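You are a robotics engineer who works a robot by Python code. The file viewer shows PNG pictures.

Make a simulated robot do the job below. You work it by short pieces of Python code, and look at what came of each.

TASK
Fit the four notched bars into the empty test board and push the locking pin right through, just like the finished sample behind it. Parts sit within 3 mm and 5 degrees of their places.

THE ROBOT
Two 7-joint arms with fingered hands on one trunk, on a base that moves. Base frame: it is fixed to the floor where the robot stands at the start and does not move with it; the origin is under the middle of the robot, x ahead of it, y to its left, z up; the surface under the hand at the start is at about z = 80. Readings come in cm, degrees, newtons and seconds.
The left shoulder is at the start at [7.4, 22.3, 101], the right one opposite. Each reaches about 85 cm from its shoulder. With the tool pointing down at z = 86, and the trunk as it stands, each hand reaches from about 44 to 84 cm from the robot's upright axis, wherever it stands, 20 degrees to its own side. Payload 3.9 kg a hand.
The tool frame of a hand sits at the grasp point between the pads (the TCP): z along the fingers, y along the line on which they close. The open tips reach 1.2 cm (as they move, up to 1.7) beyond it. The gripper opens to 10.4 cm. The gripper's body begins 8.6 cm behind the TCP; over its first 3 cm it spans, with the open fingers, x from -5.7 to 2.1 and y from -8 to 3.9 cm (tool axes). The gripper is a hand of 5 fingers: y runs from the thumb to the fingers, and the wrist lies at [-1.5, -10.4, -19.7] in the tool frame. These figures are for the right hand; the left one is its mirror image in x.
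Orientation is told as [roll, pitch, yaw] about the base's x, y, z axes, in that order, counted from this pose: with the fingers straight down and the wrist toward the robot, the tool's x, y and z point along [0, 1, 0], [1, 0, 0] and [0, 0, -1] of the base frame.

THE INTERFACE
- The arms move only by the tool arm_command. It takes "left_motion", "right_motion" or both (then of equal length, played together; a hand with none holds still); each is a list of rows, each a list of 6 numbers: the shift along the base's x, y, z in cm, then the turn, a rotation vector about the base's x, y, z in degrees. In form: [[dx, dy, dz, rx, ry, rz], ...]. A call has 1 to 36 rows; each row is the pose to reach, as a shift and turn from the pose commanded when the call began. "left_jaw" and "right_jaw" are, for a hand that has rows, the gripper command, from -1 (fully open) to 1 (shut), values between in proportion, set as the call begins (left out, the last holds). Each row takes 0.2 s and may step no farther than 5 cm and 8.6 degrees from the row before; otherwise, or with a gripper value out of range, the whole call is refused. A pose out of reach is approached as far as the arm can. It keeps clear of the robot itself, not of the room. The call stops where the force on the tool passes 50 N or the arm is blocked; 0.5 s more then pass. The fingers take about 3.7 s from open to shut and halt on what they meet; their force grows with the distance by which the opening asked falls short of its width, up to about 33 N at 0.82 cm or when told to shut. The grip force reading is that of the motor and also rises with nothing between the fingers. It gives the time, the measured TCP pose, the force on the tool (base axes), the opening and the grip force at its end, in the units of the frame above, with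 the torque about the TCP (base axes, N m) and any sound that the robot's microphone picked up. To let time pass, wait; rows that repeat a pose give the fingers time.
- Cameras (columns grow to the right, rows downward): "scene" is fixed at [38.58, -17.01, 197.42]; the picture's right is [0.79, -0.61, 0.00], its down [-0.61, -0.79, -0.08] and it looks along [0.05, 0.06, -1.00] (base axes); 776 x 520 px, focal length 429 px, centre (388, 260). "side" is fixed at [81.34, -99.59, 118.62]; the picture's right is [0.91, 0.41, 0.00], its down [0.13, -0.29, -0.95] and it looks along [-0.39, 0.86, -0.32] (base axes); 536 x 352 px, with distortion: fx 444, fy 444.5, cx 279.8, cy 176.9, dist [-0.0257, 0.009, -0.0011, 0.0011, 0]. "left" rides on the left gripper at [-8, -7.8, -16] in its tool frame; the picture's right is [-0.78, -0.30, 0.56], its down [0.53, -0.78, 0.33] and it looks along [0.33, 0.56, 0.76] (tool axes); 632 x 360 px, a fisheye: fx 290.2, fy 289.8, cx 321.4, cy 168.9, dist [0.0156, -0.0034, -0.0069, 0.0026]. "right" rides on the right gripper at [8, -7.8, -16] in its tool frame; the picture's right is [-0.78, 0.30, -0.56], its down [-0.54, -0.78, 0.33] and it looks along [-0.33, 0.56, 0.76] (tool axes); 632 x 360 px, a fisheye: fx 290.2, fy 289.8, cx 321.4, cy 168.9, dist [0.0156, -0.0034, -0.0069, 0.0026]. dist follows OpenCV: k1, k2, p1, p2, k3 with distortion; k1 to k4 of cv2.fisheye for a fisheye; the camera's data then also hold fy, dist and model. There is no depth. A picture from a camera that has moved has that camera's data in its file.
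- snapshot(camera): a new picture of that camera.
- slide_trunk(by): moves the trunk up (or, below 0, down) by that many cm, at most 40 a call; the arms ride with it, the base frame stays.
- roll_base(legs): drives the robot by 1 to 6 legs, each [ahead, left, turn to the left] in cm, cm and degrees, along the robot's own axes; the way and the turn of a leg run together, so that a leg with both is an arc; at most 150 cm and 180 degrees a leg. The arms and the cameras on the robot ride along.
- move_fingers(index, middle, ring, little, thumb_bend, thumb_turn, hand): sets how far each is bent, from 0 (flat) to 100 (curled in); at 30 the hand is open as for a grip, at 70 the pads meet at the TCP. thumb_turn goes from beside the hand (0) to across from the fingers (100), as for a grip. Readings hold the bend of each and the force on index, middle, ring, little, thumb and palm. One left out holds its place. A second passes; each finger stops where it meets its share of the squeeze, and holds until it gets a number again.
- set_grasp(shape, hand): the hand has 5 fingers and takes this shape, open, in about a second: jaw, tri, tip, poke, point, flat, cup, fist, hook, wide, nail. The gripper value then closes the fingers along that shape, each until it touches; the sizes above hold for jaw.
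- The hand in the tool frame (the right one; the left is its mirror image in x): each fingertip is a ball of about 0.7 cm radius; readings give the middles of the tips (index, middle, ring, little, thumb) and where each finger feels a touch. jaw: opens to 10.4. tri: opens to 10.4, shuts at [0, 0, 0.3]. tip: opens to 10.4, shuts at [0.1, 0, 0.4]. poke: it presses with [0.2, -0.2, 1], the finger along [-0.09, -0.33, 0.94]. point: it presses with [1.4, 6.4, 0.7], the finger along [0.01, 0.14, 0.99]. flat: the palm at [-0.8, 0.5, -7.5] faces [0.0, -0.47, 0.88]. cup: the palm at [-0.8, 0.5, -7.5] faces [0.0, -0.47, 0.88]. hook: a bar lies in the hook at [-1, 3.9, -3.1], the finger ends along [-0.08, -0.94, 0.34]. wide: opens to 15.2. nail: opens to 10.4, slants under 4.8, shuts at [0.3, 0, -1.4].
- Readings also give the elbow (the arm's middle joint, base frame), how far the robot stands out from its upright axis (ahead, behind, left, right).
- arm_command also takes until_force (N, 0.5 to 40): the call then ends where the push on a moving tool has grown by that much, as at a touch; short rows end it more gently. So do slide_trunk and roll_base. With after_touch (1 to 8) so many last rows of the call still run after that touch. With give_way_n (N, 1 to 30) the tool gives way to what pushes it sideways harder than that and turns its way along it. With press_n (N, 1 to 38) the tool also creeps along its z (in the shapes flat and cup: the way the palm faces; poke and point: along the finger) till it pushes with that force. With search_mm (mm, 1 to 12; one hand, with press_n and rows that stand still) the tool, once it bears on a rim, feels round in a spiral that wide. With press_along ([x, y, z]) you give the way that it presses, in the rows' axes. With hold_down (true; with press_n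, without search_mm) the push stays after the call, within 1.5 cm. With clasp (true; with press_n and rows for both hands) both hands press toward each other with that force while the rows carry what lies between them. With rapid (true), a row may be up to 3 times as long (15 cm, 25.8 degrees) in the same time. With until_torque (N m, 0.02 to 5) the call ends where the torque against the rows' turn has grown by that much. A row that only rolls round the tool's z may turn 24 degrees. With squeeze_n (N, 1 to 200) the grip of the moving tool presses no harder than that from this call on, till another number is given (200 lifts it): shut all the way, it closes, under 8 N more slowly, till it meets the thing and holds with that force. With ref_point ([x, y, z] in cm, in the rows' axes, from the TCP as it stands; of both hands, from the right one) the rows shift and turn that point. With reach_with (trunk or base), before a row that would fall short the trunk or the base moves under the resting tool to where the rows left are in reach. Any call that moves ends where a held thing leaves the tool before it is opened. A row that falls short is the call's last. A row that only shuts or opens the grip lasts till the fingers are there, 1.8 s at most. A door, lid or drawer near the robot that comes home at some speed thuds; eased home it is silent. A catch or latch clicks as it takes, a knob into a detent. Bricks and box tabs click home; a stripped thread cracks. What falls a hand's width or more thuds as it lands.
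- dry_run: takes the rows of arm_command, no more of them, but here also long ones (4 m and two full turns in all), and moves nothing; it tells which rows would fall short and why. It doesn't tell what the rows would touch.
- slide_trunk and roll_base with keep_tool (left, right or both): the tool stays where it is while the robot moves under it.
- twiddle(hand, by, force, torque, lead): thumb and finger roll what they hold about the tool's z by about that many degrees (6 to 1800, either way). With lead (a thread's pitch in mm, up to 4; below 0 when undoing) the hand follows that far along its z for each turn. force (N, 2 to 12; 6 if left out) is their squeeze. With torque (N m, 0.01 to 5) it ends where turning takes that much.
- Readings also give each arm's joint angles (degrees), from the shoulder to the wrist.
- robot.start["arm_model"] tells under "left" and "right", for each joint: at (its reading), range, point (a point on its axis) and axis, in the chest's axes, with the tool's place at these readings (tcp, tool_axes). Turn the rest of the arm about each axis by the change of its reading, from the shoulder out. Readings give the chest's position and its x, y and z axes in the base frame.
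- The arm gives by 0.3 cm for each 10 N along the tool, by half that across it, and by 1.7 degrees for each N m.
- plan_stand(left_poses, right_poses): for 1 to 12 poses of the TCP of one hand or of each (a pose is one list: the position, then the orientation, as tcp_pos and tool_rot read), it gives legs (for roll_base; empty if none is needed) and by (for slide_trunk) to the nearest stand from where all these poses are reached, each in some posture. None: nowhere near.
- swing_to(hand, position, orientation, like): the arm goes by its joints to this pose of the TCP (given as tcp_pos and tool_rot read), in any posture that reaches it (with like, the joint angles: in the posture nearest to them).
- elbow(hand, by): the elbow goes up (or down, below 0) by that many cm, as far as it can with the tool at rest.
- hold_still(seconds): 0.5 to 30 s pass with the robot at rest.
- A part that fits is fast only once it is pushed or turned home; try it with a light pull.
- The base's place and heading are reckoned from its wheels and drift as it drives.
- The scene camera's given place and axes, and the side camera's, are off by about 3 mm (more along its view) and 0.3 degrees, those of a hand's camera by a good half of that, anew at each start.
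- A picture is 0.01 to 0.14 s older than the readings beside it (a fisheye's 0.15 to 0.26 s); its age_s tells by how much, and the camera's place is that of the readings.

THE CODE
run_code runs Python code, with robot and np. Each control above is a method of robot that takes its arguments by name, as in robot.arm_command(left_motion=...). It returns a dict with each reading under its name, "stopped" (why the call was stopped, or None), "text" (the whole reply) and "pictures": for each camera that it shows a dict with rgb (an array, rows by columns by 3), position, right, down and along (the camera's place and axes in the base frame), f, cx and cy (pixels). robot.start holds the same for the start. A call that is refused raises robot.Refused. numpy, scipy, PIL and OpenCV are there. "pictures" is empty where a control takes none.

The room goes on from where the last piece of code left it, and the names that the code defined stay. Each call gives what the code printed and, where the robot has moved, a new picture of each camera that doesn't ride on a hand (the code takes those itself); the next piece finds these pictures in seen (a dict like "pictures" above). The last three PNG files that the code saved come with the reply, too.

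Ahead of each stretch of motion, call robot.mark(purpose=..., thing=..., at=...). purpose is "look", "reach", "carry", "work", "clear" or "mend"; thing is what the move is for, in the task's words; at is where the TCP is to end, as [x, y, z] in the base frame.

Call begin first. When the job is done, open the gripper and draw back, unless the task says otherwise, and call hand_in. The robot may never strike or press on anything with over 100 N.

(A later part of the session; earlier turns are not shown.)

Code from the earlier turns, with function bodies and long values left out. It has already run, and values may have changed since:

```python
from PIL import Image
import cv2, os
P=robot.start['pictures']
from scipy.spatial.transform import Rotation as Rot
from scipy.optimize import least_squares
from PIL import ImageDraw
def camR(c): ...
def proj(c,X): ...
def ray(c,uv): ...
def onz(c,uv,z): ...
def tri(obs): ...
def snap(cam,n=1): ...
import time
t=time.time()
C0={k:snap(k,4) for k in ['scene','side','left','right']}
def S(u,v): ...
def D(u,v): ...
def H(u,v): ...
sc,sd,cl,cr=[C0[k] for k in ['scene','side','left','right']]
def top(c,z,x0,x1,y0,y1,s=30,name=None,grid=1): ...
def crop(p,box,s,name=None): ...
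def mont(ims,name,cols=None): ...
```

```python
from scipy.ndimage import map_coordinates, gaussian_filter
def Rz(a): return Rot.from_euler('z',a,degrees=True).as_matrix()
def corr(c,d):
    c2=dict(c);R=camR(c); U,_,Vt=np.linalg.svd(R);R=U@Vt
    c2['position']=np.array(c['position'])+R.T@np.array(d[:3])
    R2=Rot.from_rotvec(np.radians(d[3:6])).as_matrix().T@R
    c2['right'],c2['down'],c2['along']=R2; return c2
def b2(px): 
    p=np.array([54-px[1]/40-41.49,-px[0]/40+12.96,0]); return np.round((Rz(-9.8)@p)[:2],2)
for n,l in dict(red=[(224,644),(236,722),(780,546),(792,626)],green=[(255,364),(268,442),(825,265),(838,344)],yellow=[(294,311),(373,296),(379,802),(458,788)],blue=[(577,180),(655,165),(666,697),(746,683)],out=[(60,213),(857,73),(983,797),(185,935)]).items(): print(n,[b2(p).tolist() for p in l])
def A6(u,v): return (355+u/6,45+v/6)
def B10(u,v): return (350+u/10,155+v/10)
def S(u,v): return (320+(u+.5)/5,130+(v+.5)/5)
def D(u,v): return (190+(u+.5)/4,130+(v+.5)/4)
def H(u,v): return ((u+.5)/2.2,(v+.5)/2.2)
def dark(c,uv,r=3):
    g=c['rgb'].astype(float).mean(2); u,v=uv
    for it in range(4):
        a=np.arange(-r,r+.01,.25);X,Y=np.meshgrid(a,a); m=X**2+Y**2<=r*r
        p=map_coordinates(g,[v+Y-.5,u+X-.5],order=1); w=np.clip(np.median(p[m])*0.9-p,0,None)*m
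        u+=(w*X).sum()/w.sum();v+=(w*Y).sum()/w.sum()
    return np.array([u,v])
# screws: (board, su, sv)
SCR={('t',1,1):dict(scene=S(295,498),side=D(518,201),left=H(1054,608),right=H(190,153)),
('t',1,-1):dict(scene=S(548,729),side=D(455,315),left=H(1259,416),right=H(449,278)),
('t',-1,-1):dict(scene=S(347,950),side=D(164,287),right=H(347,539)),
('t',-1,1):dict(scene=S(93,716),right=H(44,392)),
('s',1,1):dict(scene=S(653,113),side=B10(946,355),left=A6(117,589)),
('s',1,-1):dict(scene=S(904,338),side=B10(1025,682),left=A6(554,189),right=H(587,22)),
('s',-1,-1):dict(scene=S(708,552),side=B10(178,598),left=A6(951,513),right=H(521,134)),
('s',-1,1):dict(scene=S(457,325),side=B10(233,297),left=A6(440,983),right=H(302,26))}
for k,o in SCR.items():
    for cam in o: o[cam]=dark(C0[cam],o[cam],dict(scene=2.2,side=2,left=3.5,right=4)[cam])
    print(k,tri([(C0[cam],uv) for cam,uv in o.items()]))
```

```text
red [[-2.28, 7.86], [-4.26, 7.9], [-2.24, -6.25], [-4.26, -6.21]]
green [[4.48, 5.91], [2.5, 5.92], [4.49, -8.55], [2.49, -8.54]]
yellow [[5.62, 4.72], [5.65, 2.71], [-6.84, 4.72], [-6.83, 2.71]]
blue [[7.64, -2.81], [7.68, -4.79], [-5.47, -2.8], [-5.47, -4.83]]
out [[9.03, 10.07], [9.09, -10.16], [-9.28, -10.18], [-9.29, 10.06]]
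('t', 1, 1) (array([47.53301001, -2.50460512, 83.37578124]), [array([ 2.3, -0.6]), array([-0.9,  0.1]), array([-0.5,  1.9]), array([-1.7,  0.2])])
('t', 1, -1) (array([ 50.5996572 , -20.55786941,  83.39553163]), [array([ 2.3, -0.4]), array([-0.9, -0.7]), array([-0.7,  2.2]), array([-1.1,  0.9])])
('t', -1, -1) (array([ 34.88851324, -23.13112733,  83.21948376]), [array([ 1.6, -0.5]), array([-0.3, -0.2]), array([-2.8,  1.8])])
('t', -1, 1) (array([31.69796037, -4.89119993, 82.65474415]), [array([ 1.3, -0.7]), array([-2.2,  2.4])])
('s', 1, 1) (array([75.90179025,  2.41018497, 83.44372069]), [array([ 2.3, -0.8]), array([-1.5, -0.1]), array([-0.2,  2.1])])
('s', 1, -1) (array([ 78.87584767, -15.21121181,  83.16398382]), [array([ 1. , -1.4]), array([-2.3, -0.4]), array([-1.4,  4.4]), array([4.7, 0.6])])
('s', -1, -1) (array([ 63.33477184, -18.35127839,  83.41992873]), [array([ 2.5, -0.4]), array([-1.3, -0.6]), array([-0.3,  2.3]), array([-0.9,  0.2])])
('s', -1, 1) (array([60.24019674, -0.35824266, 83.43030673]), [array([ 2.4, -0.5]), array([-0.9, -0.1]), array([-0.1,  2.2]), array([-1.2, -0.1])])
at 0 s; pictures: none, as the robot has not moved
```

```python
def lin(c):
    if '_lin' not in c: c['_lin']=(c['rgb'].astype(float)/255)**GAM*255
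    return c['_lin']
GAM=1.0
def findedge(c,p,n,r=3,thr=6):
    h,w=c['rgb'].shape[:2]
    if not(r+2<p[0]<w-r-2 and r+2<p[1]<h-r-2): return None
    if c.get('model')=='fisheye' and np.hypot(p[0]-316,p[1]-168)>308: return None
    s=np.arange(-r-1.5,r+1.51,.25);t=np.array([-n[1],n[0]]); im=lin(c)
    pr=0
    for o in(-1,0,1):
        q=p[None]+s[:,None]*n[None]+o*t[None]-.5
        pr=pr+np.stack([map_coordinates(im[...,k],[q[:,1],q[:,0]],order=1) for k in range(3)],1)/3
    g=np.zeros(len(s)); g[2:-2]=np.linalg.norm(pr[4:]-pr[:-4],axis=1)
    m=np.abs(s)<=r; i=np.argmax(g*m*np.exp(-s**2/(2*(1.2*r)**2)))
    while 0<i<len(s)-1 and (g[i+1]>g[i] or g[i-1]>g[i]): i+= 1 if g[i+1]>g[i-1] else -1
    if g[i]<thr or abs(s[i])>r: return None
    a=i;b=i
    while a>0 and g[a-1]>.5*g[i] : a-=1
    while b<len(s)-1 and g[b+1]>.5*g[i]: b+=1
    w_=g[a:b+1]-.5*g[i]; return (w_*s[a:b+1]).sum()/w_.sum()
G=dict(red=[-4.26,-2.26,-6.23,7.88],green=[2.5,4.49,-8.55,5.92],yellow=[-6.84,5.63,2.71,4.72],blue=[-5.47,7.66,-4.81,-2.8],out=[-9.0,9.0,-10.1,10.1])
names=list(G)
def board_samples(G,step=.5):
    out=[]
    for k,n in enumerate(names):
        u0,u1,v0,v1=G[n]
        for e in range(4):
            L=(v1-v0) if e<2 else (u1-u0)
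            for t in np.linspace(.45/L,1-.45/L,max(3,int(L/step))):
                a,b=((e,t) if e<2 else (t,e-2)); u=u0+a*(u1-u0);v=v0+b*(v1-v0)
                if n!='out' and any(G[m][0]-.4<u<G[m][1]+.4 and G[m][2]-.4<v<G[m][3]+.4 for m in names[:4] if m!=n): continue
                out.append((k,a,b,e))
    return np.array(out)
BS=board_samples(G)
def bpts(pose,Ga,bs):
    g=Ga[bs[:,0].astype(int)];u=g[:,0]+bs[:,1]*(g[:,1]-g[:,0]);v=g[:,2]+bs[:,2]*(g[:,3]-g[:,2])
    R=Rz(pose[3]); X=np.stack([u,v,0*u],1)@R.T+pose[:3]
    T=np.where(bs[:,3:4]<2,R[:,1],R[:,0]); N=np.where(bs[:,3:4]<2,R[:,0],R[:,1])*np.where(bs[:,3:4]%2==0,-1,1)
    return X,T,N
def board_obs(c,pose,Ga,r=3,use=None,thr=25):
    X,T,N=bpts(pose,Ga,BS);p=proj(c,X);t=proj(c,X+.05*T)-p;t/=np.linalg.norm(t,axis=1)[:,None];n=np.stack([-t[:,1],t[:,0]],1)
    n*=np.sign(((proj(c,X+.05*N)-p)*n).sum(1))[:,None]
    idx=[];q=[]
    for i in range(len(X)):
        if use is not None and not use[i]: continue
        if BS[i,0]==4 and N[i]@(c['position']-X[i])>0: continue
        s=findedge(c,p[i],n[i],r,thr)
        if s is not None: idx.append(i);q.append(p[i]+s*n[i])
    return np.array(idx),np.array(q),n[idx]
cams=['scene','side','left','right']
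for k in cams: lin(C0[k])
sig=dict(scene=[.3,.3,.5,.3,.3,.3],side=[.3,.3,.5,.3,.3,.3],left=[.17,.17,.25,.2,.2,.2],right=[.17,.17,.25,.2,.2,.2])
x0=np.concatenate([np.zeros(24),[41.4,-12.85,83.3,9.8],[69.6,-7.9,9.8],[7.9,9.1],np.array([G[n] for n in names]).ravel(),np.zeros(4)])
def unp(x): return {k:x[6*i:6*i+6] for i,k in enumerate(cams)},x[24:28],np.array([x[28],x[29],x[26],x[30]]),x[31:33],x[33:53].reshape(5,4),dict(zip(cams,x[53:57]))
def res(x,EO):
    dc,tp,sp,scr,Ga,bias=unp(x); cc={k:corr(C0[k],dc[k]) for k in cams}; r=[dc[k]/sig[k] for k in cams]
    for (b,su,sv),o in SCR.items():
        ps=tp if b=='t' else sp; X=ps[:3]+Rz(ps[3])@[su*scr[0],sv*scr[1],0.03]
        for k,uv in o.items():
            if (b,su,sv,k)==('s',1,-1,'right'): continue
            r.append((proj(cc[k],X)-uv)/.25)
    r.append((x[33:53]-x0[33:53])/1.); r.append(x[53:57]/.3)
    for k,(idx,q,n) in EO.items():
        X,_,_=bpts(tp,Ga,BS[idx]); r.append((((proj(cc[k],X)-q)*n).sum(1)+bias[k]*np.where(BS[idx,0]==4,-.5,1))/.5)
    return np.concatenate(r)
x=least_squares(res,x0,args=({},),loss='soft_l1').x
for it in range(3):
    dc,tp,sp,scr,Ga,bias=unp(x)
    EO={k:board_obs(corr(C0[k],dc[k]),tp,Ga,r=1.5 if k in('side',) else 2.5) for k in cams}
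    sol=least_squares(res,x,args=(EO,),loss='soft_l1',f_scale=2);x=sol.x
dc,tp,sp,scr,Ga,bias=unp(x)
np.set_printoptions(precision=2,suppress=True,linewidth=160)
print(dc,tp,sp,scr,Ga,bias,sep='\n'); print(np.sqrt(np.mean(sol.fun[-600:]**2))*.5, sol.fun[24:76]*.25)
print(np.sqrt(np.diag(np.linalg.inv(sol.jac.T@sol.jac)))[24:28])
print(Ga[:,1]-Ga[:,0],Ga[:,3]-Ga[:,2])
```

```text
{'scene': array([ 0.16, -0.05, -0.25,  0.06,  0.36,  0.05]), 'side': array([ 0.08, -0.09,  0.11, -0.03, -0.03,  0.26]), 'left': array([ 0.06,  0.12,  0.22, -0.  , -0.02, -0.08]), 'right': array([ 0.1 ,  0.01, -0.12, -0.08, -0.  ,  0.1 ])}
[ 41.47 -12.98  83.3    9.7 ]
[69.91 -8.12 83.3   9.74]
[7.96 9.16]
[[ -4.26  -2.2   -6.21   7.94]
 [  2.51   4.55  -8.6    5.97]
 [ -6.85   5.74   2.73   4.77]
 [ -5.46   7.72  -4.82  -2.77]
 [ -9.14   9.1  -10.16  10.1 ]]
{'scene': np.float64(-0.1476827417714376), 'side': np.float64(-0.04678129506951032), 'left': np.float64(-0.07759307973184977), 'right': np.float64(-0.29963458238691876)}
0.15328158377057663 [-0.02 -0.06 -0.15  0.49 -0.05  0.05 -0.05  0.07 -0.11 -0.05  0.08  0.12 -0.26  0.07  0.09  0.08 -0.29  0.09  0.15  0.3   0.05  0.06 -0.09  0.17  0.15 -0.13
 -0.08  0.01 -0.1   0.18  0.12 -0.    0.01  0.02  0.17 -0.07  0.   -0.14  0.08  0.07 -0.02  0.13 -0.06  0.05 -0.08  0.05  0.02 -0.04  0.21  0.34 -0.1   0.1 ]
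[0.14 0.14 0.21 0.11]
[ 2.07  2.04 12.59 13.18 18.25] [14.15 14.57  2.05  2.05 20.25]
at 0 s; pictures: none, as the robot has not moved
```

```python
DC={k:dc[k].copy() for k in cams}; TP=tp.copy(); SP=sp.copy(); GA=Ga.copy()
K0={k:corr(C0[k],DC[k]) for k in cams}
crop(sd,(195,225,285,300),12,'a.png')
crop(sd,(300,238,420,348),9,'b.png')
mont([crop(sd,(272,135,312,180),14),crop(sd,(392,138,432,183),14),crop(cl,(555,0,630,95),7)],'c.png')
```

```text
at 0 s; pictures: a.png, b.png, c.png
```

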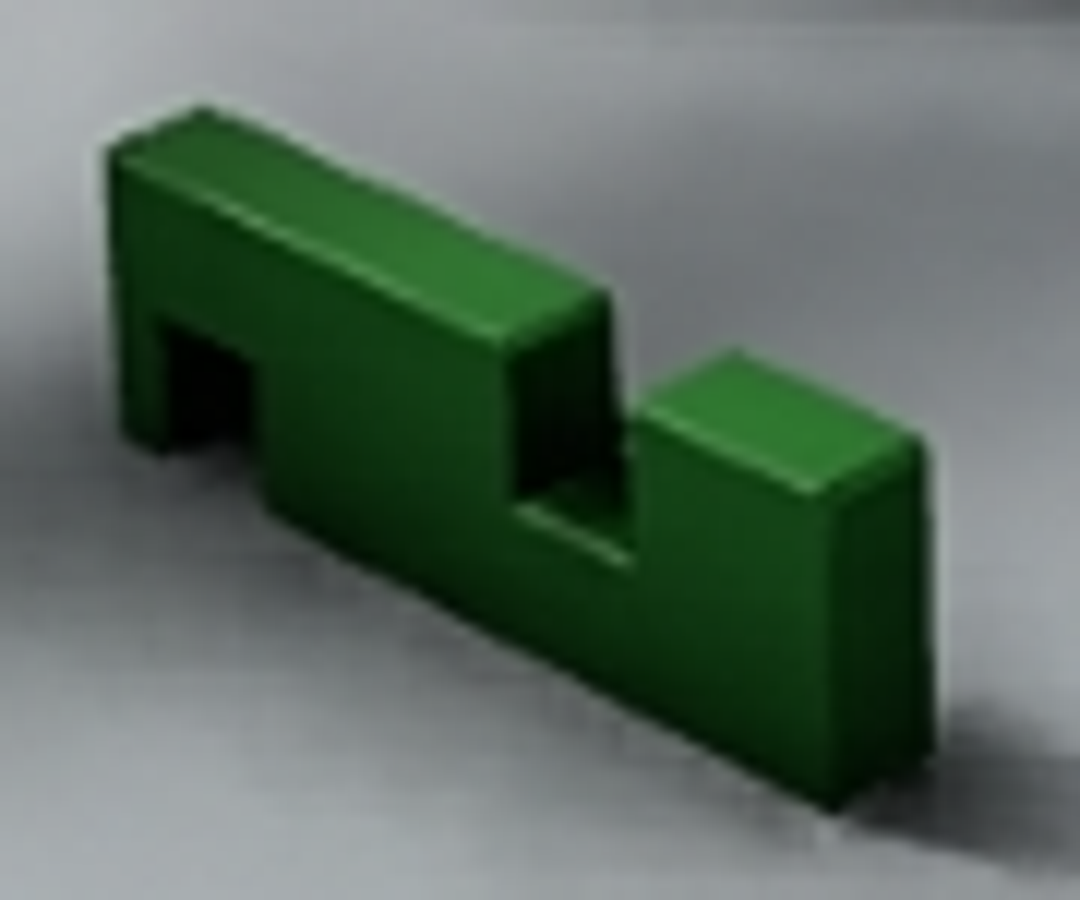

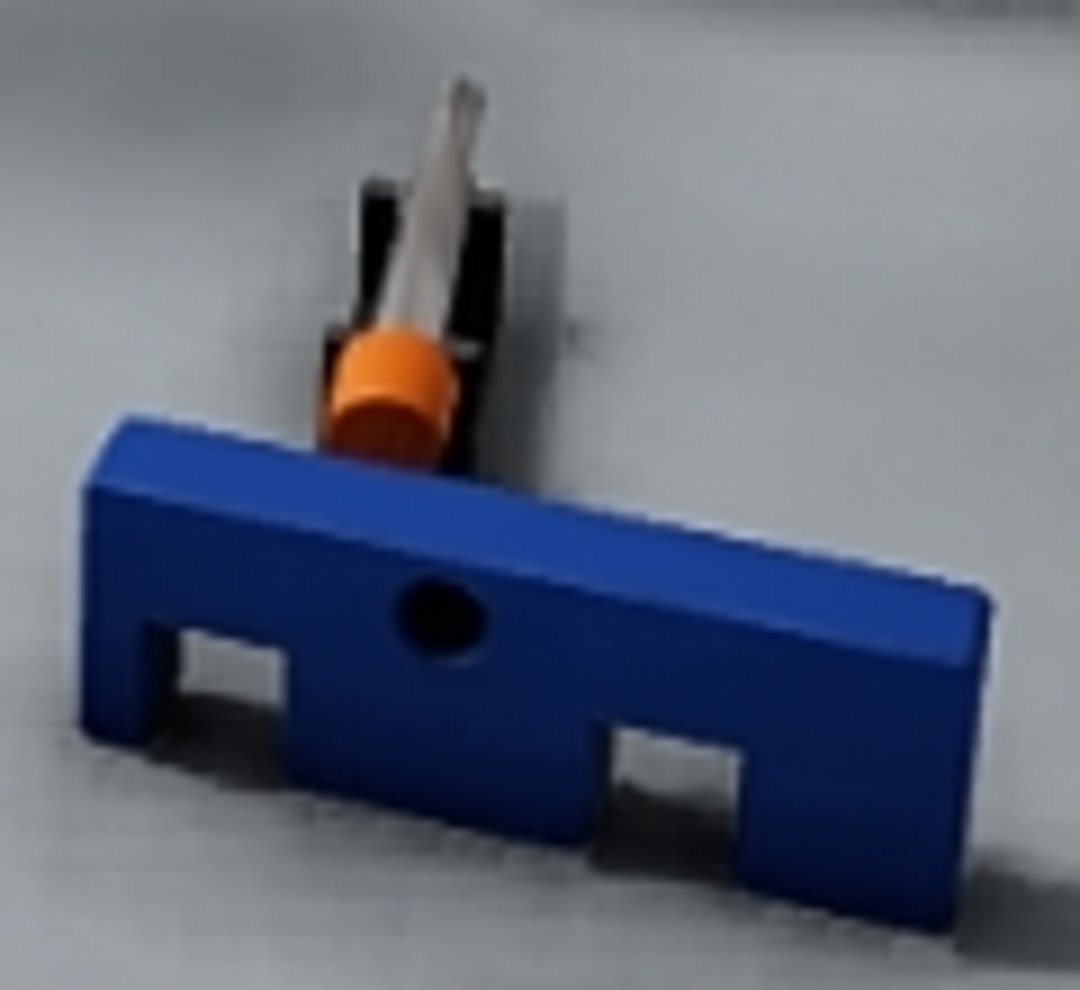

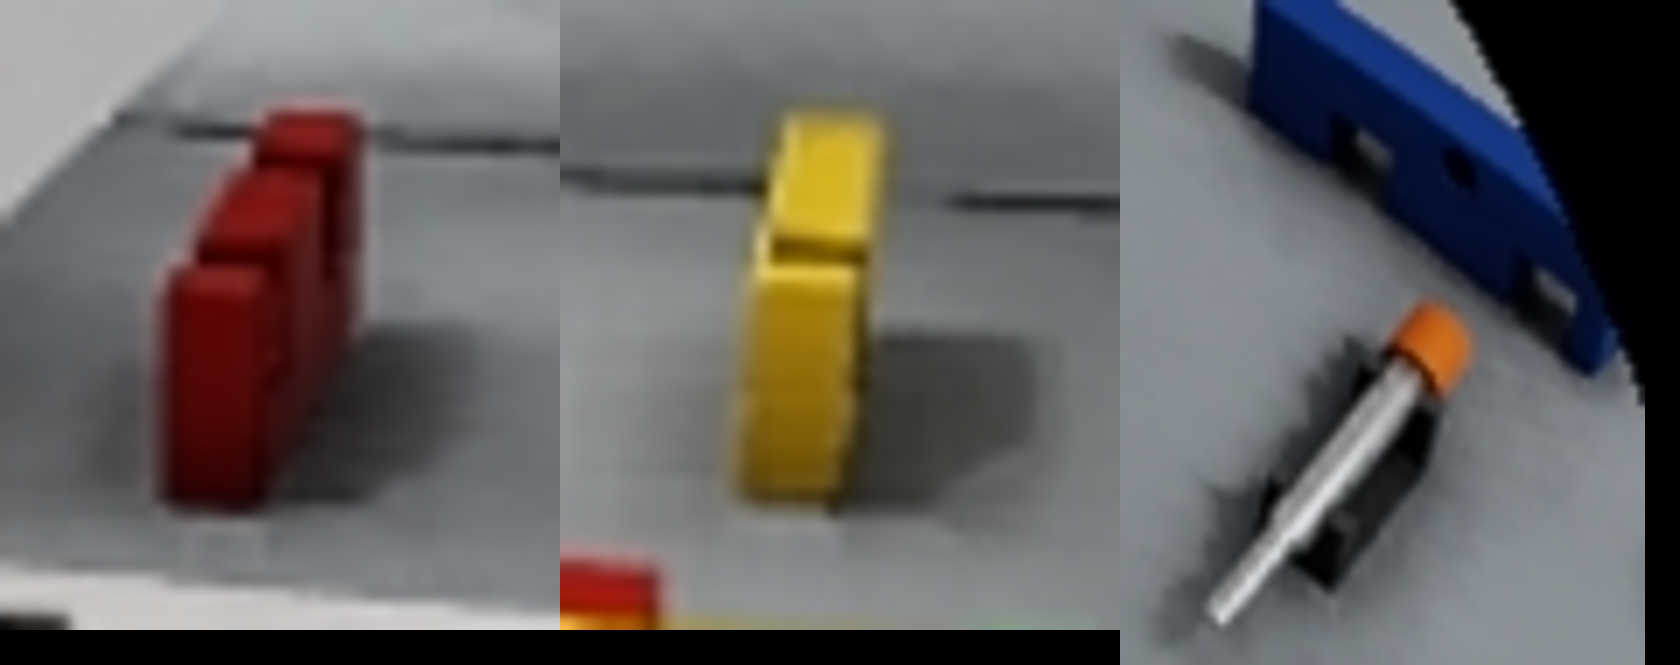

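```python
BAR=dict(red=dict(L=13.95,N=[(-4.66,1),(2.885,1)]),green=dict(L=14.37,N=[(-2.48,1),(5.065,-1)]),yellow=dict(L=12.39,N=[(-2.675,-1),(4.085,1)]),blue=dict(L=12.98,N=[(-4.36,-1),(2.40,-1)]))
DIM=dict(T=1.85,H=4.8,W=2.1,D=2.45)
def profile(n,dim=None,L=None):
    dim=dim or DIM; b=BAR[n];L=(L or b['L'])/2;Hh,W,Dp=dim['H'],dim['W']/2,dim['D']
    p=[(-L,0)]
    for a,s in b['N']:
        if s<0: p+=[(a-W,0),(a-W,Dp),(a+W,Dp),(a+W,0)]
    p+=[(L,0),(L,Hh)]
    for a,s in b['N'][::-1]:
        if s>0: p+=[(a+W,Hh),(a+W,Hh-Dp),(a-W,Hh-Dp),(a-W,Hh)]
    p+=[(-L,Hh)]; return np.array(p)
def bar_edges(n,dim=None,L=None):
    dim=dim or DIM;p=profile(n,dim,L);T=dim['T']/2;E=[];m=len(p)
    nr=[]
    for i in range(m):
        d=p[(i+1)%m]-p[i];d/=np.linalg.norm(d);nr.append([d[1],0,-d[0]])
    for i in range(m):
        a,b=p[i],p[(i+1)%m]
        for s in(-1,1): E.append([[a[0],s*T,a[1]],[b[0],s*T,b[1]],nr[i],[0,s,0]])
        E.append([[a[0],-T,a[1]],[a[0],T,a[1]],nr[i],nr[i-1]])
    return np.array(E,float)
def inbar(n,Q,e=0):
    b=BAR[n];m=(abs(Q[...,0])<b['L']/2+e)&(abs(Q[...,1])<DIM['T']/2+e)&(Q[...,2]>-e)&(Q[...,2]<DIM['H']+e)
    for a,s in b['N']:
        m&=~((abs(Q[...,0]-a)<DIM['W']/2-e)&((Q[...,2]>DIM['H']-DIM['D']+e) if s>0 else (Q[...,2]<DIM['D']-e)))
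    return m
def M4(p,R):
    M=np.eye(4);M[:3,:3]=R;M[:3,3]=p;return M
def ap(M,X): return np.asarray(X,float)@M[:3,:3].T+M[:3,3]
inv=np.linalg.inv
def occl(c,X,others,e=0.,s0=.15):
    d=np.array(c['position'])-X;d/=np.linalg.norm(d,axis=1)[:,None];Q=X[:,None]+d[:,None]*np.arange(s0,16,.1)[None,:,None]
    o=np.zeros(len(X),bool)
    for n,M in others: o|=inbar(n,ap(inv(M),Q),e).any(1)
    return o
def bar_samples(c,n,M,step=.35,others=(),zmin=None,margin=.3):
    E=bar_edges(n);o=ap(inv(M),c['position']);S_=[]
    for i,(a,b,n1,n2) in enumerate(E):
        v=o-(a+b)/2;v/=np.linalg.norm(v);f1,f2=n1@v,n2@v
        if max(f1,f2)<0: continue
        L=np.linalg.norm(b-a)
        for t in np.linspace(margin/L,1-margin/L,max(2,int(L/step))): S_.append((i,t,min(f1,f2)<0))
    S_=np.array(S_);X,_=bar_pts(E,M,S_)
    k=~occl(c,X,[(n,M)],-.02)&~occl(c,X,others,.15)
    if zmin is not None: k&=X[:,2]>zmin
    return S_[k]
def bar_pts(E,M,S_):
    e=E[S_[:,0].astype(int)];d=e[:,1]-e[:,0]
    return ap(M,e[:,0]+S_[:,1:2]*d),(d/np.linalg.norm(d,axis=1)[:,None])@M[:3,:3].T
def iscol(n,p):
    r,g,b=p+4
    return dict(red=r>1.6*g and r>1.6*b,green=g>1.35*r and g>1.3*b,yellow=r>1.6*b and g>1.3*b and r>g*.98,blue=b>1.5*r and b>1.25*g)[n]
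def px(c,p): return np.array([map_coordinates(lin(c)[...,k],[[p[1]-.5],[p[0]-.5]],order=1)[0] for k in range(3)])
def bar_obs(c,n,M,r=3,inner=False,handmask=None,**kw):
    S_=bar_samples(c,n,M,**kw);X,T=bar_pts(bar_edges(n),M,S_);p=proj(c,X);t=proj(c,X+.05*T)-p;t/=np.linalg.norm(t,axis=1)[:,None];nn=np.stack([-t[:,1],t[:,0]],1)
    idx=[];q=[]
    for i in range(len(X)):
        if not S_[i,2] and not inner: continue
        s=findedge(c,p[i],nn[i],r)
        if s is None: continue
        f=p[i]+s*nn[i]
        if handmask is not None and handmask[int(f[1]),int(f[0])]: continue
        a,b=iscol(n,px(c,f+2*nn[i])),iscol(n,px(c,f-2*nn[i]))
        if (S_[i,2] and a!=b) or (not S_[i,2] and a and b): idx.append(i);q.append(f)
    return S_[idx],np.array(q).reshape(-1,2),nn[idx]
def overlay(c,items,box=None,s=6,pts=(),name=None,pad=12,lines=()):
    allp=[]
    for n,M in items:
        S_=bar_samples(c,n,M,step=.12,margin=.01,others=[it for it in items if it[1] is not M]);allp.append(proj(c,bar_pts(bar_edges(n),M,S_)[0]))
    for X in lines: allp.append(proj(c,X))
    allp=np.concatenate(allp)
    if box is None: box=tuple(int(v) for v in np.concatenate([np.maximum(allp.min(0)-pad,0),np.minimum(allp.max(0)+pad,c['rgb'].shape[1::-1])]))
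    if s>50: s=max(1,int(s/max(box[2]-box[0],box[3]-box[1])))
    im=crop(c,box,s);d=ImageDraw.Draw(im)
    for u,v in (allp-box[:2])*s: d.rectangle((u-1,v-1,u,v),fill=(255,0,255))
    for u,v in (np.array(pts).reshape(-1,2)-box[:2])*s: d.rectangle((u-1.5,v-1.5,u+.5,v+.5),fill=(0,255,255))
    if name: im.save(name)
    return im
ks,kd,kl,kr=[K0[k] for k in cams]
def Ya(u,v): return (335+u/10,80+v/10)
def Ra(u,v): return (262+(u-600)/10,180+v/10)
def Ga_(u,v): return (450+u/10,322+(v-600)/10)
def Ba(u,v): return (485+(u-600)/6,260+(v-600)/6)
print('green',tri([(ks,Ga_(555,848)),(kd,(195+825/12,225+495/12))]),tri([(ks,Ga_(40,1040)),(kd,(195+105/12,225+148/12))]))
print('blue',tri([(ks,Ba(926,1063)),(kd,(300+82/9,238+482/9))]),tri([(ks,Ba(1146,866)),(kd,(300+975/9,238+668/9))]))
print('red',tri([(ks,Ra(1068,485)),(kd,(272+165/14,135+283/14))]),tri([(ks,Ra(705,105)),(kd,(272+362/14,135+110/14))]))
print('yellow',tri([(ks,Ya(410,455)),(kd,(392+(752-560)/14,138+278/14))]),tri([(ks,Ya(148,80)),(kd,(392+(885-560)/14,138+115/14))]))
print('pin tip',tri([(ks,Ba(649,710)),(kd,(300+466/9,238+90/9)),(kl,(555+(1215-1120)/7,618/7)),(kr,H(668,243))]))
print('pin head',tri([(ks,Ba(848,888)),(kd,(300+392/9,238+405/9)),(kl,(555+(1432-1120)/7,346/7))]))
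```

```text
green (array([ 54.9 , -47.23,  84.95]), [array([-0.1,  0.2]), array([ 0.4, -0. ])]) (array([ 41.28, -42.84,  84.99]), [array([-0.,  0.]), array([0., 0.])])
blue (array([ 63.45, -50.72,  84.92]), [array([-0.1,  0.2]), array([ 0.3, -0. ])]) (array([ 76.45, -50.01,  84.93]), [array([-0.2,  0.2]), array([ 0.5, -0.1])])
red (array([33.16,  8.83, 85.13]), [array([ 0.1, -0.1]), array([-0.1,  0. ])]) (array([31.65, 22.85, 85.23]), [array([ 0.1, -0.1]), array([-0.1,  0. ])])
yellow (array([64.38, 20.24, 84.94]), [array([ 0.1, -0.1]), array([-0.1,  0. ])]) (array([65.05, 32.75, 85.28]), [array([ 0.1, -0.1]), array([-0.1,  0. ])])
pin tip (array([ 64.08, -31.77,  82.54]), [array([0.2, 0.3]), array([-0.1, -0.1]), array([-0.2,  0.2]), array([-0.2, -0.2])])
pin head (array([ 66.06, -43.33,  82.72]), [array([0. , 0.3]), array([-0.2, -0.2]), array([-0.5, -0. ])])
at 0 s; pictures: none, as the robot has not moved
```

```python
bn=['red','yellow','green','blue']
def PM(p): return M4(p[:3],Rz(p[3]))
pose0=dict(red=[32.4,15.84,80.2,88.6],yellow=[64.7,26.5,80.2,-84.6],green=[48.37,-44.15,80.1,162.1],blue=[69.9,-49.44,80.1,3.1])
def slotpose(n,bp,zb):
    g=GA[names.index(n)];p=np.array(bp[:3])+Rz(bp[3])@[(g[0]+g[1])/2,(g[2]+g[3])/2,0]
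    return np.array([p[0],p[1],zb,bp[3]+(90 if n in('red','green') else 0)])
y=np.concatenate([np.ravel([pose0[n] for n in bn]),[1.85,4.85,2.1,2.45],[BAR[n]['L'] for n in bn],[81.0]]);y0=y.copy()
def yset(y):
    DIM.update(zip('THWD',y[16:20]))
    for i,n in enumerate(bn): BAR[n]['L']=y[20+i]
    return [(n,PM(y[4*i:4*i+4])) for i,n in enumerate(bn)]+[(n,PM(slotpose(n,SP,y[24]))) for n in bn]
def res2(y,O):
    it=yset(y);r=[(y-y0)/2]
    for j,k,(S_,q,nn) in O:
        if len(S_)==0: continue
        n,M=it[j];r.append(((proj(K0[k],bar_pts(bar_edges(n),M,S_)[0])-q)*nn).sum(1)/.4)
    return np.concatenate(r)
for rr in(3,2,1.5):
    it=yset(y);O=[]
    for j,(n,M) in enumerate(it):
        for k in (['scene','side']+(['left'] if j>=3 else [])):
            O.append((j,k,bar_obs(K0[k],n,M,r=rr,others=[o for o in it[4:] if o[1] is not M] if j>3 else (),zmin=83.5 if j>3 else None)))
    sol=least_squares(res2,y,args=(O,),loss='soft_l1');y=sol.x
it=yset(y)
print(y[:16].reshape(4,4),y[16:],np.sqrt(np.mean(sol.fun**2))*.4)
mont([overlay(K0[k],[it[j]],s=500) for k in('scene','side') for j in range(4)],'a.png',4)
overlay(kl,it[4:],s=1000,name='b.png');overlay(kd,it[4:],s=1000,name='c.png')
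```

```text
[[ 32.46  16.15  79.82  82.84]
 [ 64.75  26.55  80.45 -83.53]
 [ 48.38 -44.23  80.36 161.87]
 [ 69.88 -49.43  80.34   3.  ]] [ 1.93  4.64  2.21  2.39 14.06 12.34 14.39 13.02 81.19] 0.3527797340539738
at 0 s; pictures: a.png, b.png, c.png
```

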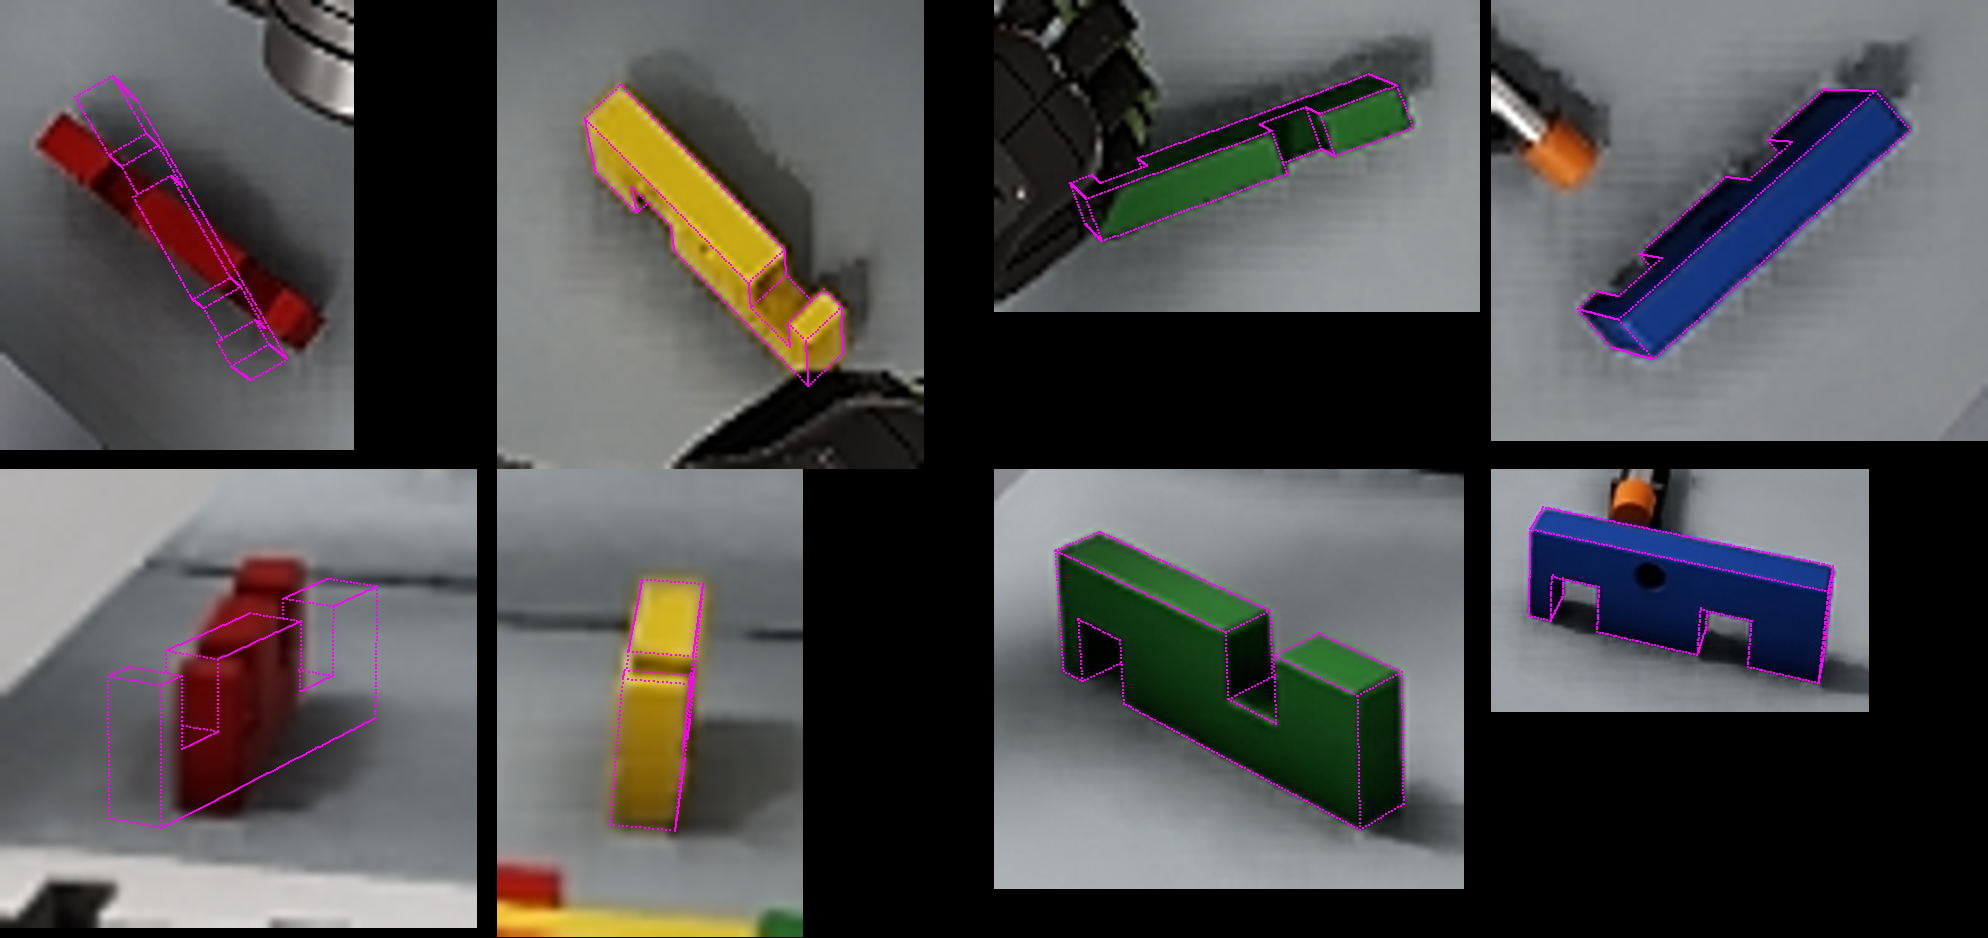

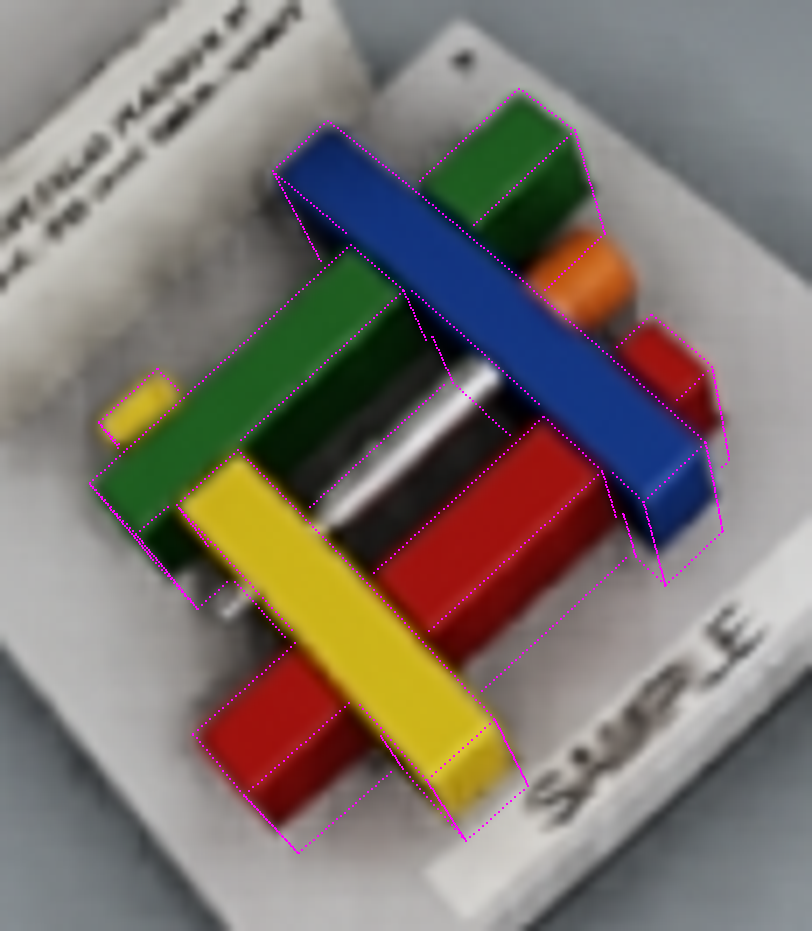

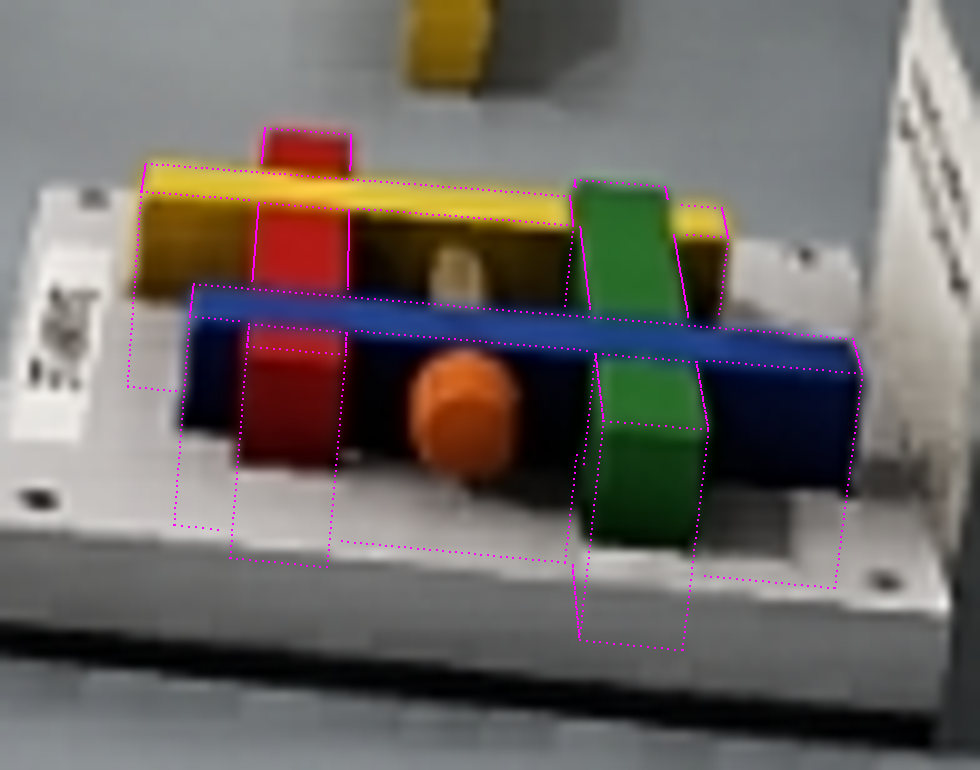

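```python
y[:4]=[32.4,15.84,80.45,103.7];y0=y.copy()
for rr in(3,2,1.5):
    it=yset(y);O=[]
    for j,(n,M) in enumerate(it):
        for k in (['scene','side']+(['left'] if j>=3 else [])):
            O.append((j,k,bar_obs(K0[k],n,M,r=rr,others=[o for o in it[4:] if o[1] is not M] if j>3 else (),zmin=83.5 if j>3 else None)))
    sol=least_squares(res2,y,args=(O,),loss='soft_l1');y=sol.x
it=yset(y)
print(y[:16].reshape(4,4),y[16:],np.sqrt(np.mean(sol.fun**2))*.4)
LOOSE={n:y[4*i:4*i+4].copy() for i,n in enumerate(bn)}; ZB=y[24]
mont([overlay(K0[k],[it[0]],s=500) for k in('scene','side')],'a.png')
for n in bn: print(n,slotpose(n,TP,ZB))
R0=np.array([[0,1,0],[1,0,0],[0,0,-1.]]).T
def Rt(rpy): return Rot.from_euler('xyz',rpy,degrees=True).as_matrix()@R0
def rpy(R): return Rot.from_matrix(R@R0.T).as_euler('xyz',degrees=True)
def TM(p,o): return M4(p,Rt(o))
def tcp(r,h): return TM(r[h+'_tcp_pos'],r[h+'_tool_rot'])
def row(M0,M1): return list(M1[:3,3]-M0[:3,3])+list(Rot.from_matrix(M1[:3,:3]@M0[:3,:3].T).as_rotvec(degrees=True))
last=robot.start
CMD={h:tcp(last,h) for h in('left','right')}
def dry(h,poses):
    r=robot.dry_run(**{h+'_motion':[[float(v) for v in row(CMD[h],M)] for M in poses]}); print(r['text']); return r
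dry('left',[TM([32.5,15,95],[0,0,13.7]),TM([32.5,15,84],[0,0,13.7]),TM([32.5,15,90],[0,0,13.7]),TM([38.3,-13.5,90],[0,0,9.7]),TM([38.3,-13.5,85],[0,0,9.7])])
dry('left',[TM([64.7,26.5,95],[0,0,6.5]),TM([64.7,26.5,84],[0,0,6.5]),TM([64.7,26.5,93],[0,0,6.5]),TM([40.5,-9.3,93],[0,0,99.7]),TM([40.5,-9.3,85],[0,0,99.7])])
dry('right',[TM([47,-44,95],[0,0,72]),TM([47,-44,84],[0,0,72]),TM([47,-44,93],[0,0,72]),TM([45,-12.3,93],[0,0,9.7]),TM([45,-12.3,85],[0,0,9.7])])
dry('right',[TM([69,-49.4,95],[0,0,93]),TM([69,-49.4,84],[0,0,93]),TM([69,-49.4,93],[0,0,93]),TM([42,-16.7,93],[0,0,99.7]),TM([42,-16.7,85],[0,0,99.7])])
```

```text
[[ 32.39  15.86  80.4  104.24]
 [ 64.75  26.55  80.45 -83.52]
 [ 48.39 -44.23  80.37 161.86]
 [ 69.88 -49.43  80.34   3.03]] [ 1.93  4.63  2.15  2.38 14.06 12.34 14.39 13.02 81.2 ] 0.2663999138242396
red [ 38.14 -12.68  81.2   99.7 ]
yellow [40.29 -9.38 81.2   9.7 ]
green [ 45.17 -13.68  81.2   99.7 ]
blue [ 43.22 -16.53  81.2    9.7 ]
left hand would fall short: row 1, 2, 3, 4 (row 1: joint 4 at its end (1 is at the shoulder); short by 1.9 cm and 1.0 degrees; another posture of the arm reaches the last pose; with reach_with the robot looks for a place from which the rows are in reach)
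left fingertips at the last pose, as now bent (base frame): [[43.9, -13.0, 84.8], [43.7, -11.4, 84.7], [43.5, -9.7, 85.1], [43.0, -8.2, 87.0], [32.3, -14.4, 84.9]]
left hand would fall short: row 4, 5 (row 4: the arm would meet the robot's body; short by 2.6 cm and 6.0 degrees; another posture of the arm reaches the last pose; with reach_with the robot looks for a place from which the rows are in reach)
left fingertips at the last pose, as now bent (base frame): [[39.9, -3.4, 84.8], [38.2, -3.6, 84.7], [36.5, -3.8, 85.1], [35.1, -4.3, 87.0], [41.3, -15.0, 84.9]]
right hand would fall short: row 1, 2, 3, 4 (row 1: joint 7 at its end (1 is at the shoulder); short by 9.5 cm and 44.0 degrees; another posture of the arm reaches the last pose; with reach_with the robot looks for a place from which the rows are in reach)
right fingertips at the last pose, as now bent (base frame): [[50.6, -10.5, 85.0], [50.9, -12.2, 84.9], [51.2, -13.8, 85.3], [51.3, -15.3, 87.2], [39.1, -13.1, 85.0]]
right hand would fall short: row 1, 2, 3, 4, 5 (row 1: joint 7 at its end (1 is at the shoulder); short by 25.7 cm and 68.0 degrees; another posture of the arm reaches the last pose; with reach_with the robot looks for a place from which the rows are in reach)
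right fingertips at the last pose, as now bent (base frame): [[40.4, -10.9, 85.0], [42.0, -10.5, 84.9], [43.7, -10.2, 85.3], [45.2, -10.1, 87.2], [42.9, -22.3, 85.0]]
at 0 s; pictures: scene, side, a.png
```

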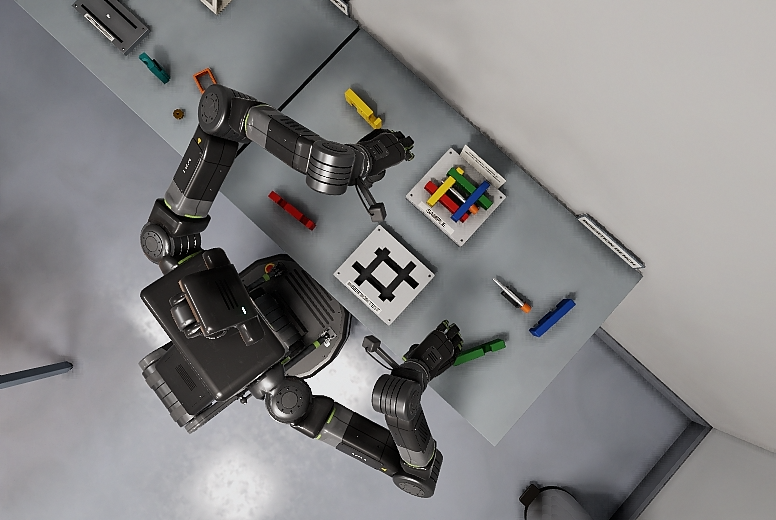

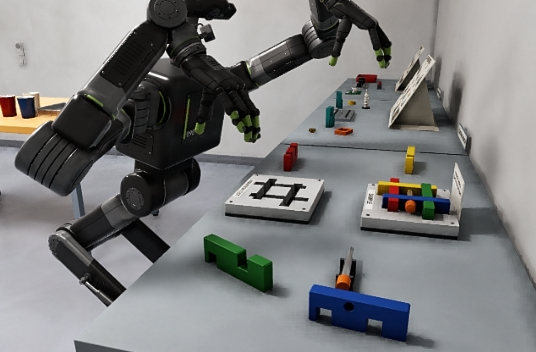

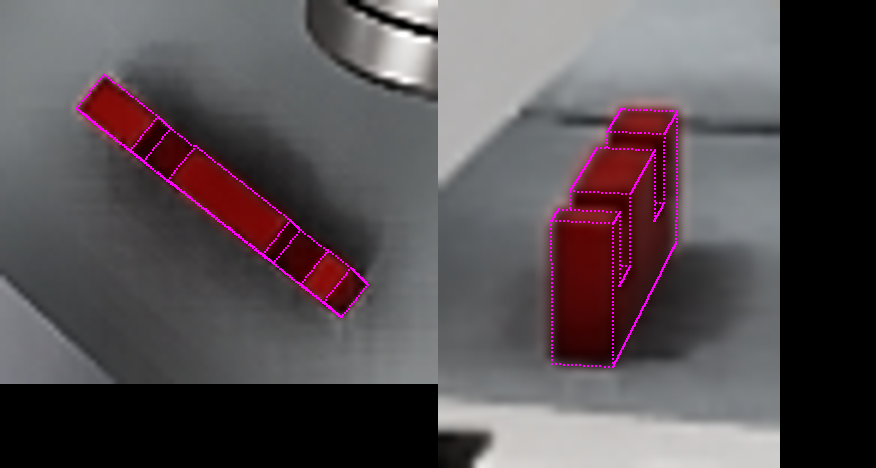

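```python
AM=robot.start['arm_model']
def rodr(a,t):
    K=np.array([[0,-a[2],a[1]],[a[2],0,-a[0]],[-a[1],a[0],0]]);return np.eye(3)+np.sin(t)*K+(1-np.cos(t))*K@K
for h in AM:
    m=AM[h];m['ax']=np.array(m['axis']);m['ax']/=np.linalg.norm(m['ax'],axis=1)[:,None];m['pt']=np.array(m['point']);m['lo'],m['hi']=np.array(m['range']).T
    U,_,Vt=np.linalg.svd(np.array(m['tool_axes']).T);m['T']=M4(m['tcp'],U@Vt)
def chest(r): 
    U,_,Vt=np.linalg.svd(np.array(r['chest axes']).T);return M4(r['chest position'],U@Vt)
def fk(h,q,Ch):
    m=AM[h];M=Ch.copy();P_=[];A=[]
    for i in range(7):
        P_.append(M[:3,:3]@m['pt'][i]+M[:3,3]);A.append(M[:3,:3]@m['ax'][i])
        R=rodr(m['ax'][i],np.radians(q[i]-m['at'][i]));M=M@M4(m['pt'][i]-R@m['pt'][i],R)
    return M@m['T'],np.array(P_),np.array(A)
def rv(R):
    c=np.clip((np.trace(R)-1)/2,-1,1);t=np.arccos(c);v=np.array([R[2,1]-R[1,2],R[0,2]-R[2,0],R[1,0]-R[0,1]])
    return v*(.5 if t<1e-6 else t/(2*max(np.sin(t),1e-6)))
def ik(h,T,q,Ch,it=60):
    m=AM[h];q=np.array(q,float)
    for _ in range(it):
        M,P_,A=fk(h,q,Ch);e=np.concatenate([T[:3,3]-M[:3,3],20*rv(T[:3,:3]@M[:3,:3].T)])
        if np.linalg.norm(e)<.02: return q,True
        J=np.concatenate([np.cross(A,M[:3,3]-P_),20*A],1).T
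        dq=np.degrees(J.T@np.linalg.solve(J@J.T+2*np.eye(6),e));dq*=min(1,25/np.abs(dq).max())
        q=np.clip(q+dq,m['lo'],m['hi'])
    return q,False
rng=np.random.default_rng(0)
def sols(h,T,Ch,n=60):
    m=AM[h];o=[]
    for i in range(n):
        q,ok=ik(h,T,rng.uniform(m['lo'],m['hi']),Ch,40)
        if ok:o.append(q)
    return np.array(o).reshape(-1,7)
def marg(h,q): return np.minimum(q-AM[h]['lo'],AM[h]['hi']-q).min(-1)
CH0=chest(last)
for h in AM:
    print(h,np.round(fk(h,np.zeros(7),np.eye(4))[1],1).tolist(),np.round(fk(h,np.zeros(7),np.eye(4))[2],2).tolist(),fk(h,np.zeros(7),np.eye(4))[0],sep='\n')
KEY=[('red pick','left',[32.5,15,84],14),('red put','left',[38.3,-13.5,85],9.7),('yel pick','left',[64.7,26.5,84],6.5),('yel put','left',[40.5,-9.3,85],99.7),('yel pickB','left',[64.7,26.5,84],-173.5),('yel putB','left',[40.5,-9.3,85],-80.3),
('gr pick','right',[47,-44,84],72),('gr put','right',[45,-12.3,85],9.7),('gr pickB','right',[47,-44,84],252),('gr putB','right',[45,-12.3,85],189.7),('bl pick','right',[69,-49.4,84],93),('bl put','right',[42,-16.7,85],99.7),('pin pick','right',[66,-43.3,83],9.7),('pin put','right',[44.5,-30,85],9.7)]
def report(Ch,KEY=KEY):
  for nm,h,p,yw in KEY:
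    s=sols(h,TM(p,[0,0,yw] if np.isscalar(yw) else yw),Ch)
    for br in(1,-1):
        t=s[s[:,5]*br>0]
        if len(t): q=t[np.argmax(marg(h,t))];print(nm,br,len(t),'margin %.0f'%marg(h,q),np.round(q),'elbow',np.round(fk(h,q,Ch)[1][3]))
    if not len(s): print(nm,'none')
t=time.time();report(CH0);print(time.time()-t)
```

```text
left
[[3.8, 15.5, 0.0], [3.8, 22.5, 0.0], [3.8, 22.4, -9.8], [5.9, 22.4, -32.8], [3.9, 22.4, -42.4], [3.9, 22.4, -63.0], [3.9, 22.4, -68.5]]
[[-0.0, -1.0, 0.0], [1.0, -0.0, 0.0], [-0.0, 0.0, 1.0], [-0.0, -1.0, 0.0], [-0.0, 0.0, 1.0], [-0.0, -1.0, 0.0], [-0.0, 0.0, 1.0]]
[[  0.     0.8   -0.6    0.44]
 [  1.    -0.    -0.    20.83]
 [ -0.    -0.6   -0.8  -85.04]
 [  0.     0.     0.     1.  ]]
right
[[3.8, -15.2, 0.0], [3.8, -22.2, 0.1], [3.8, -22.2, -9.8], [5.8, -22.2, -32.7], [3.9, -22.2, -42.4], [3.9, -22.3, -62.9], [3.9, -22.3, -68.4]]
[[-0.0, -1.0, 0.0], [-1.0, 0.0, -0.0], [0.0, -0.0, -1.0], [-0.0, -1.0, 0.0], [0.0, -0.0, -1.0], [-0.0, -1.0, 0.0], [0.0, -0.0, -1.0]]
[[  0.     0.8   -0.6    0.41]
 [  1.    -0.    -0.   -20.77]
 [ -0.    -0.6   -0.8  -84.98]
 [  0.     0.     0.     1.  ]]
red pick none
red put 1 2 margin 12 [ 123.  -11.  -96.  105. -104.   96.  -55.] elbow [ 37.  14. 112.]
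red put -1 2 margin 12 [125. -11. -98. 105.  77. -95. 125.] elbow [ 37.  14. 113.]
yel pick 1 16 margin 39 [  95.   48.  -73.   91. -123.   76. -131.] elbow [31. 45. 98.]
yel pick -1 15 margin 40 [ 96.  48. -75.  91.  57. -75.  50.] elbow [31. 45. 99.]
yel put 1 1 margin 0 [ 121.  -19. -104.   70.  -63.  115.    5.] elbow [ 36.  10. 110.]
yel pickB none
yel putB 1 6 margin 8 [ 154.   -2. -139.  111.   21.   13.  109.] elbow [ 29.  20. 126.]
yel putB -1 6 margin 33 [ 93.  18. -73. 111.  79. -70.  11.] elbow [39. 30. 96.]
gr pick 1 23 margin 39 [-27. 106.  30.  84. -39.  71. 101.] elbow [ 15. -54. 108.]
gr pick -1 19 margin 35 [ 124.   79. -111.   84.  129.  -78.  -72.] elbow [ 15. -54. 103.]
gr put 1 9 margin 11 [ 116.   48.  -96.  133. -117.   78. -100.] elbow [ 30. -45. 106.]
gr put -1 13 margin 11 [109.  48. -89. 133.  61. -83.  78.] elbow [ 31. -45. 104.]
gr pickB 1 10 margin 16 [-35. 128.  36. 101. -91.  99. -36.] elbow [ 24. -48. 114.]
gr pickB -1 11 margin 5 [  65.  -11.   32.  101.  -80. -110.   38.] elbow [ 34. -17.  83.]
gr putB 1 2 margin 3 [111.  24. -96.  84. -53. 112.  55.] elbow [ 38. -34. 105.]
gr putB -1 4 margin 17 [ 132.   16. -128.   84.  147.  -97. -142.] elbow [ 36. -30. 115.]
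bl pick none
bl put 1 9 margin 31 [ 86.  57. -62. 113. -67.  80. 135.] elbow [ 26. -49.  96.]
bl put -1 14 margin 31 [ 117.   59. -101.  113.  127.  -65.  -54.] elbow [ 25. -50. 105.]
pin pick 1 17 margin 22 [125.  -0. 125.  69.  94.  58.  97.] elbow [ 38. -24. 112.]
pin pick -1 19 margin 58 [102.  59. -84.  69.  88. -57.  -0.] elbow [ 26. -49. 101.]
pin put 1 4 margin 12 [  40.   57.   -4.  132. -119.   98. -150.] elbow [ 17. -50.  86.]
pin put -1 19 margin 12 [  1. 134.  -2. 132.  75. -23.  62.] elbow [ 14. -46. 123.]
7.950411081314087
at 0 s; pictures: none, as the robot has not moved
```

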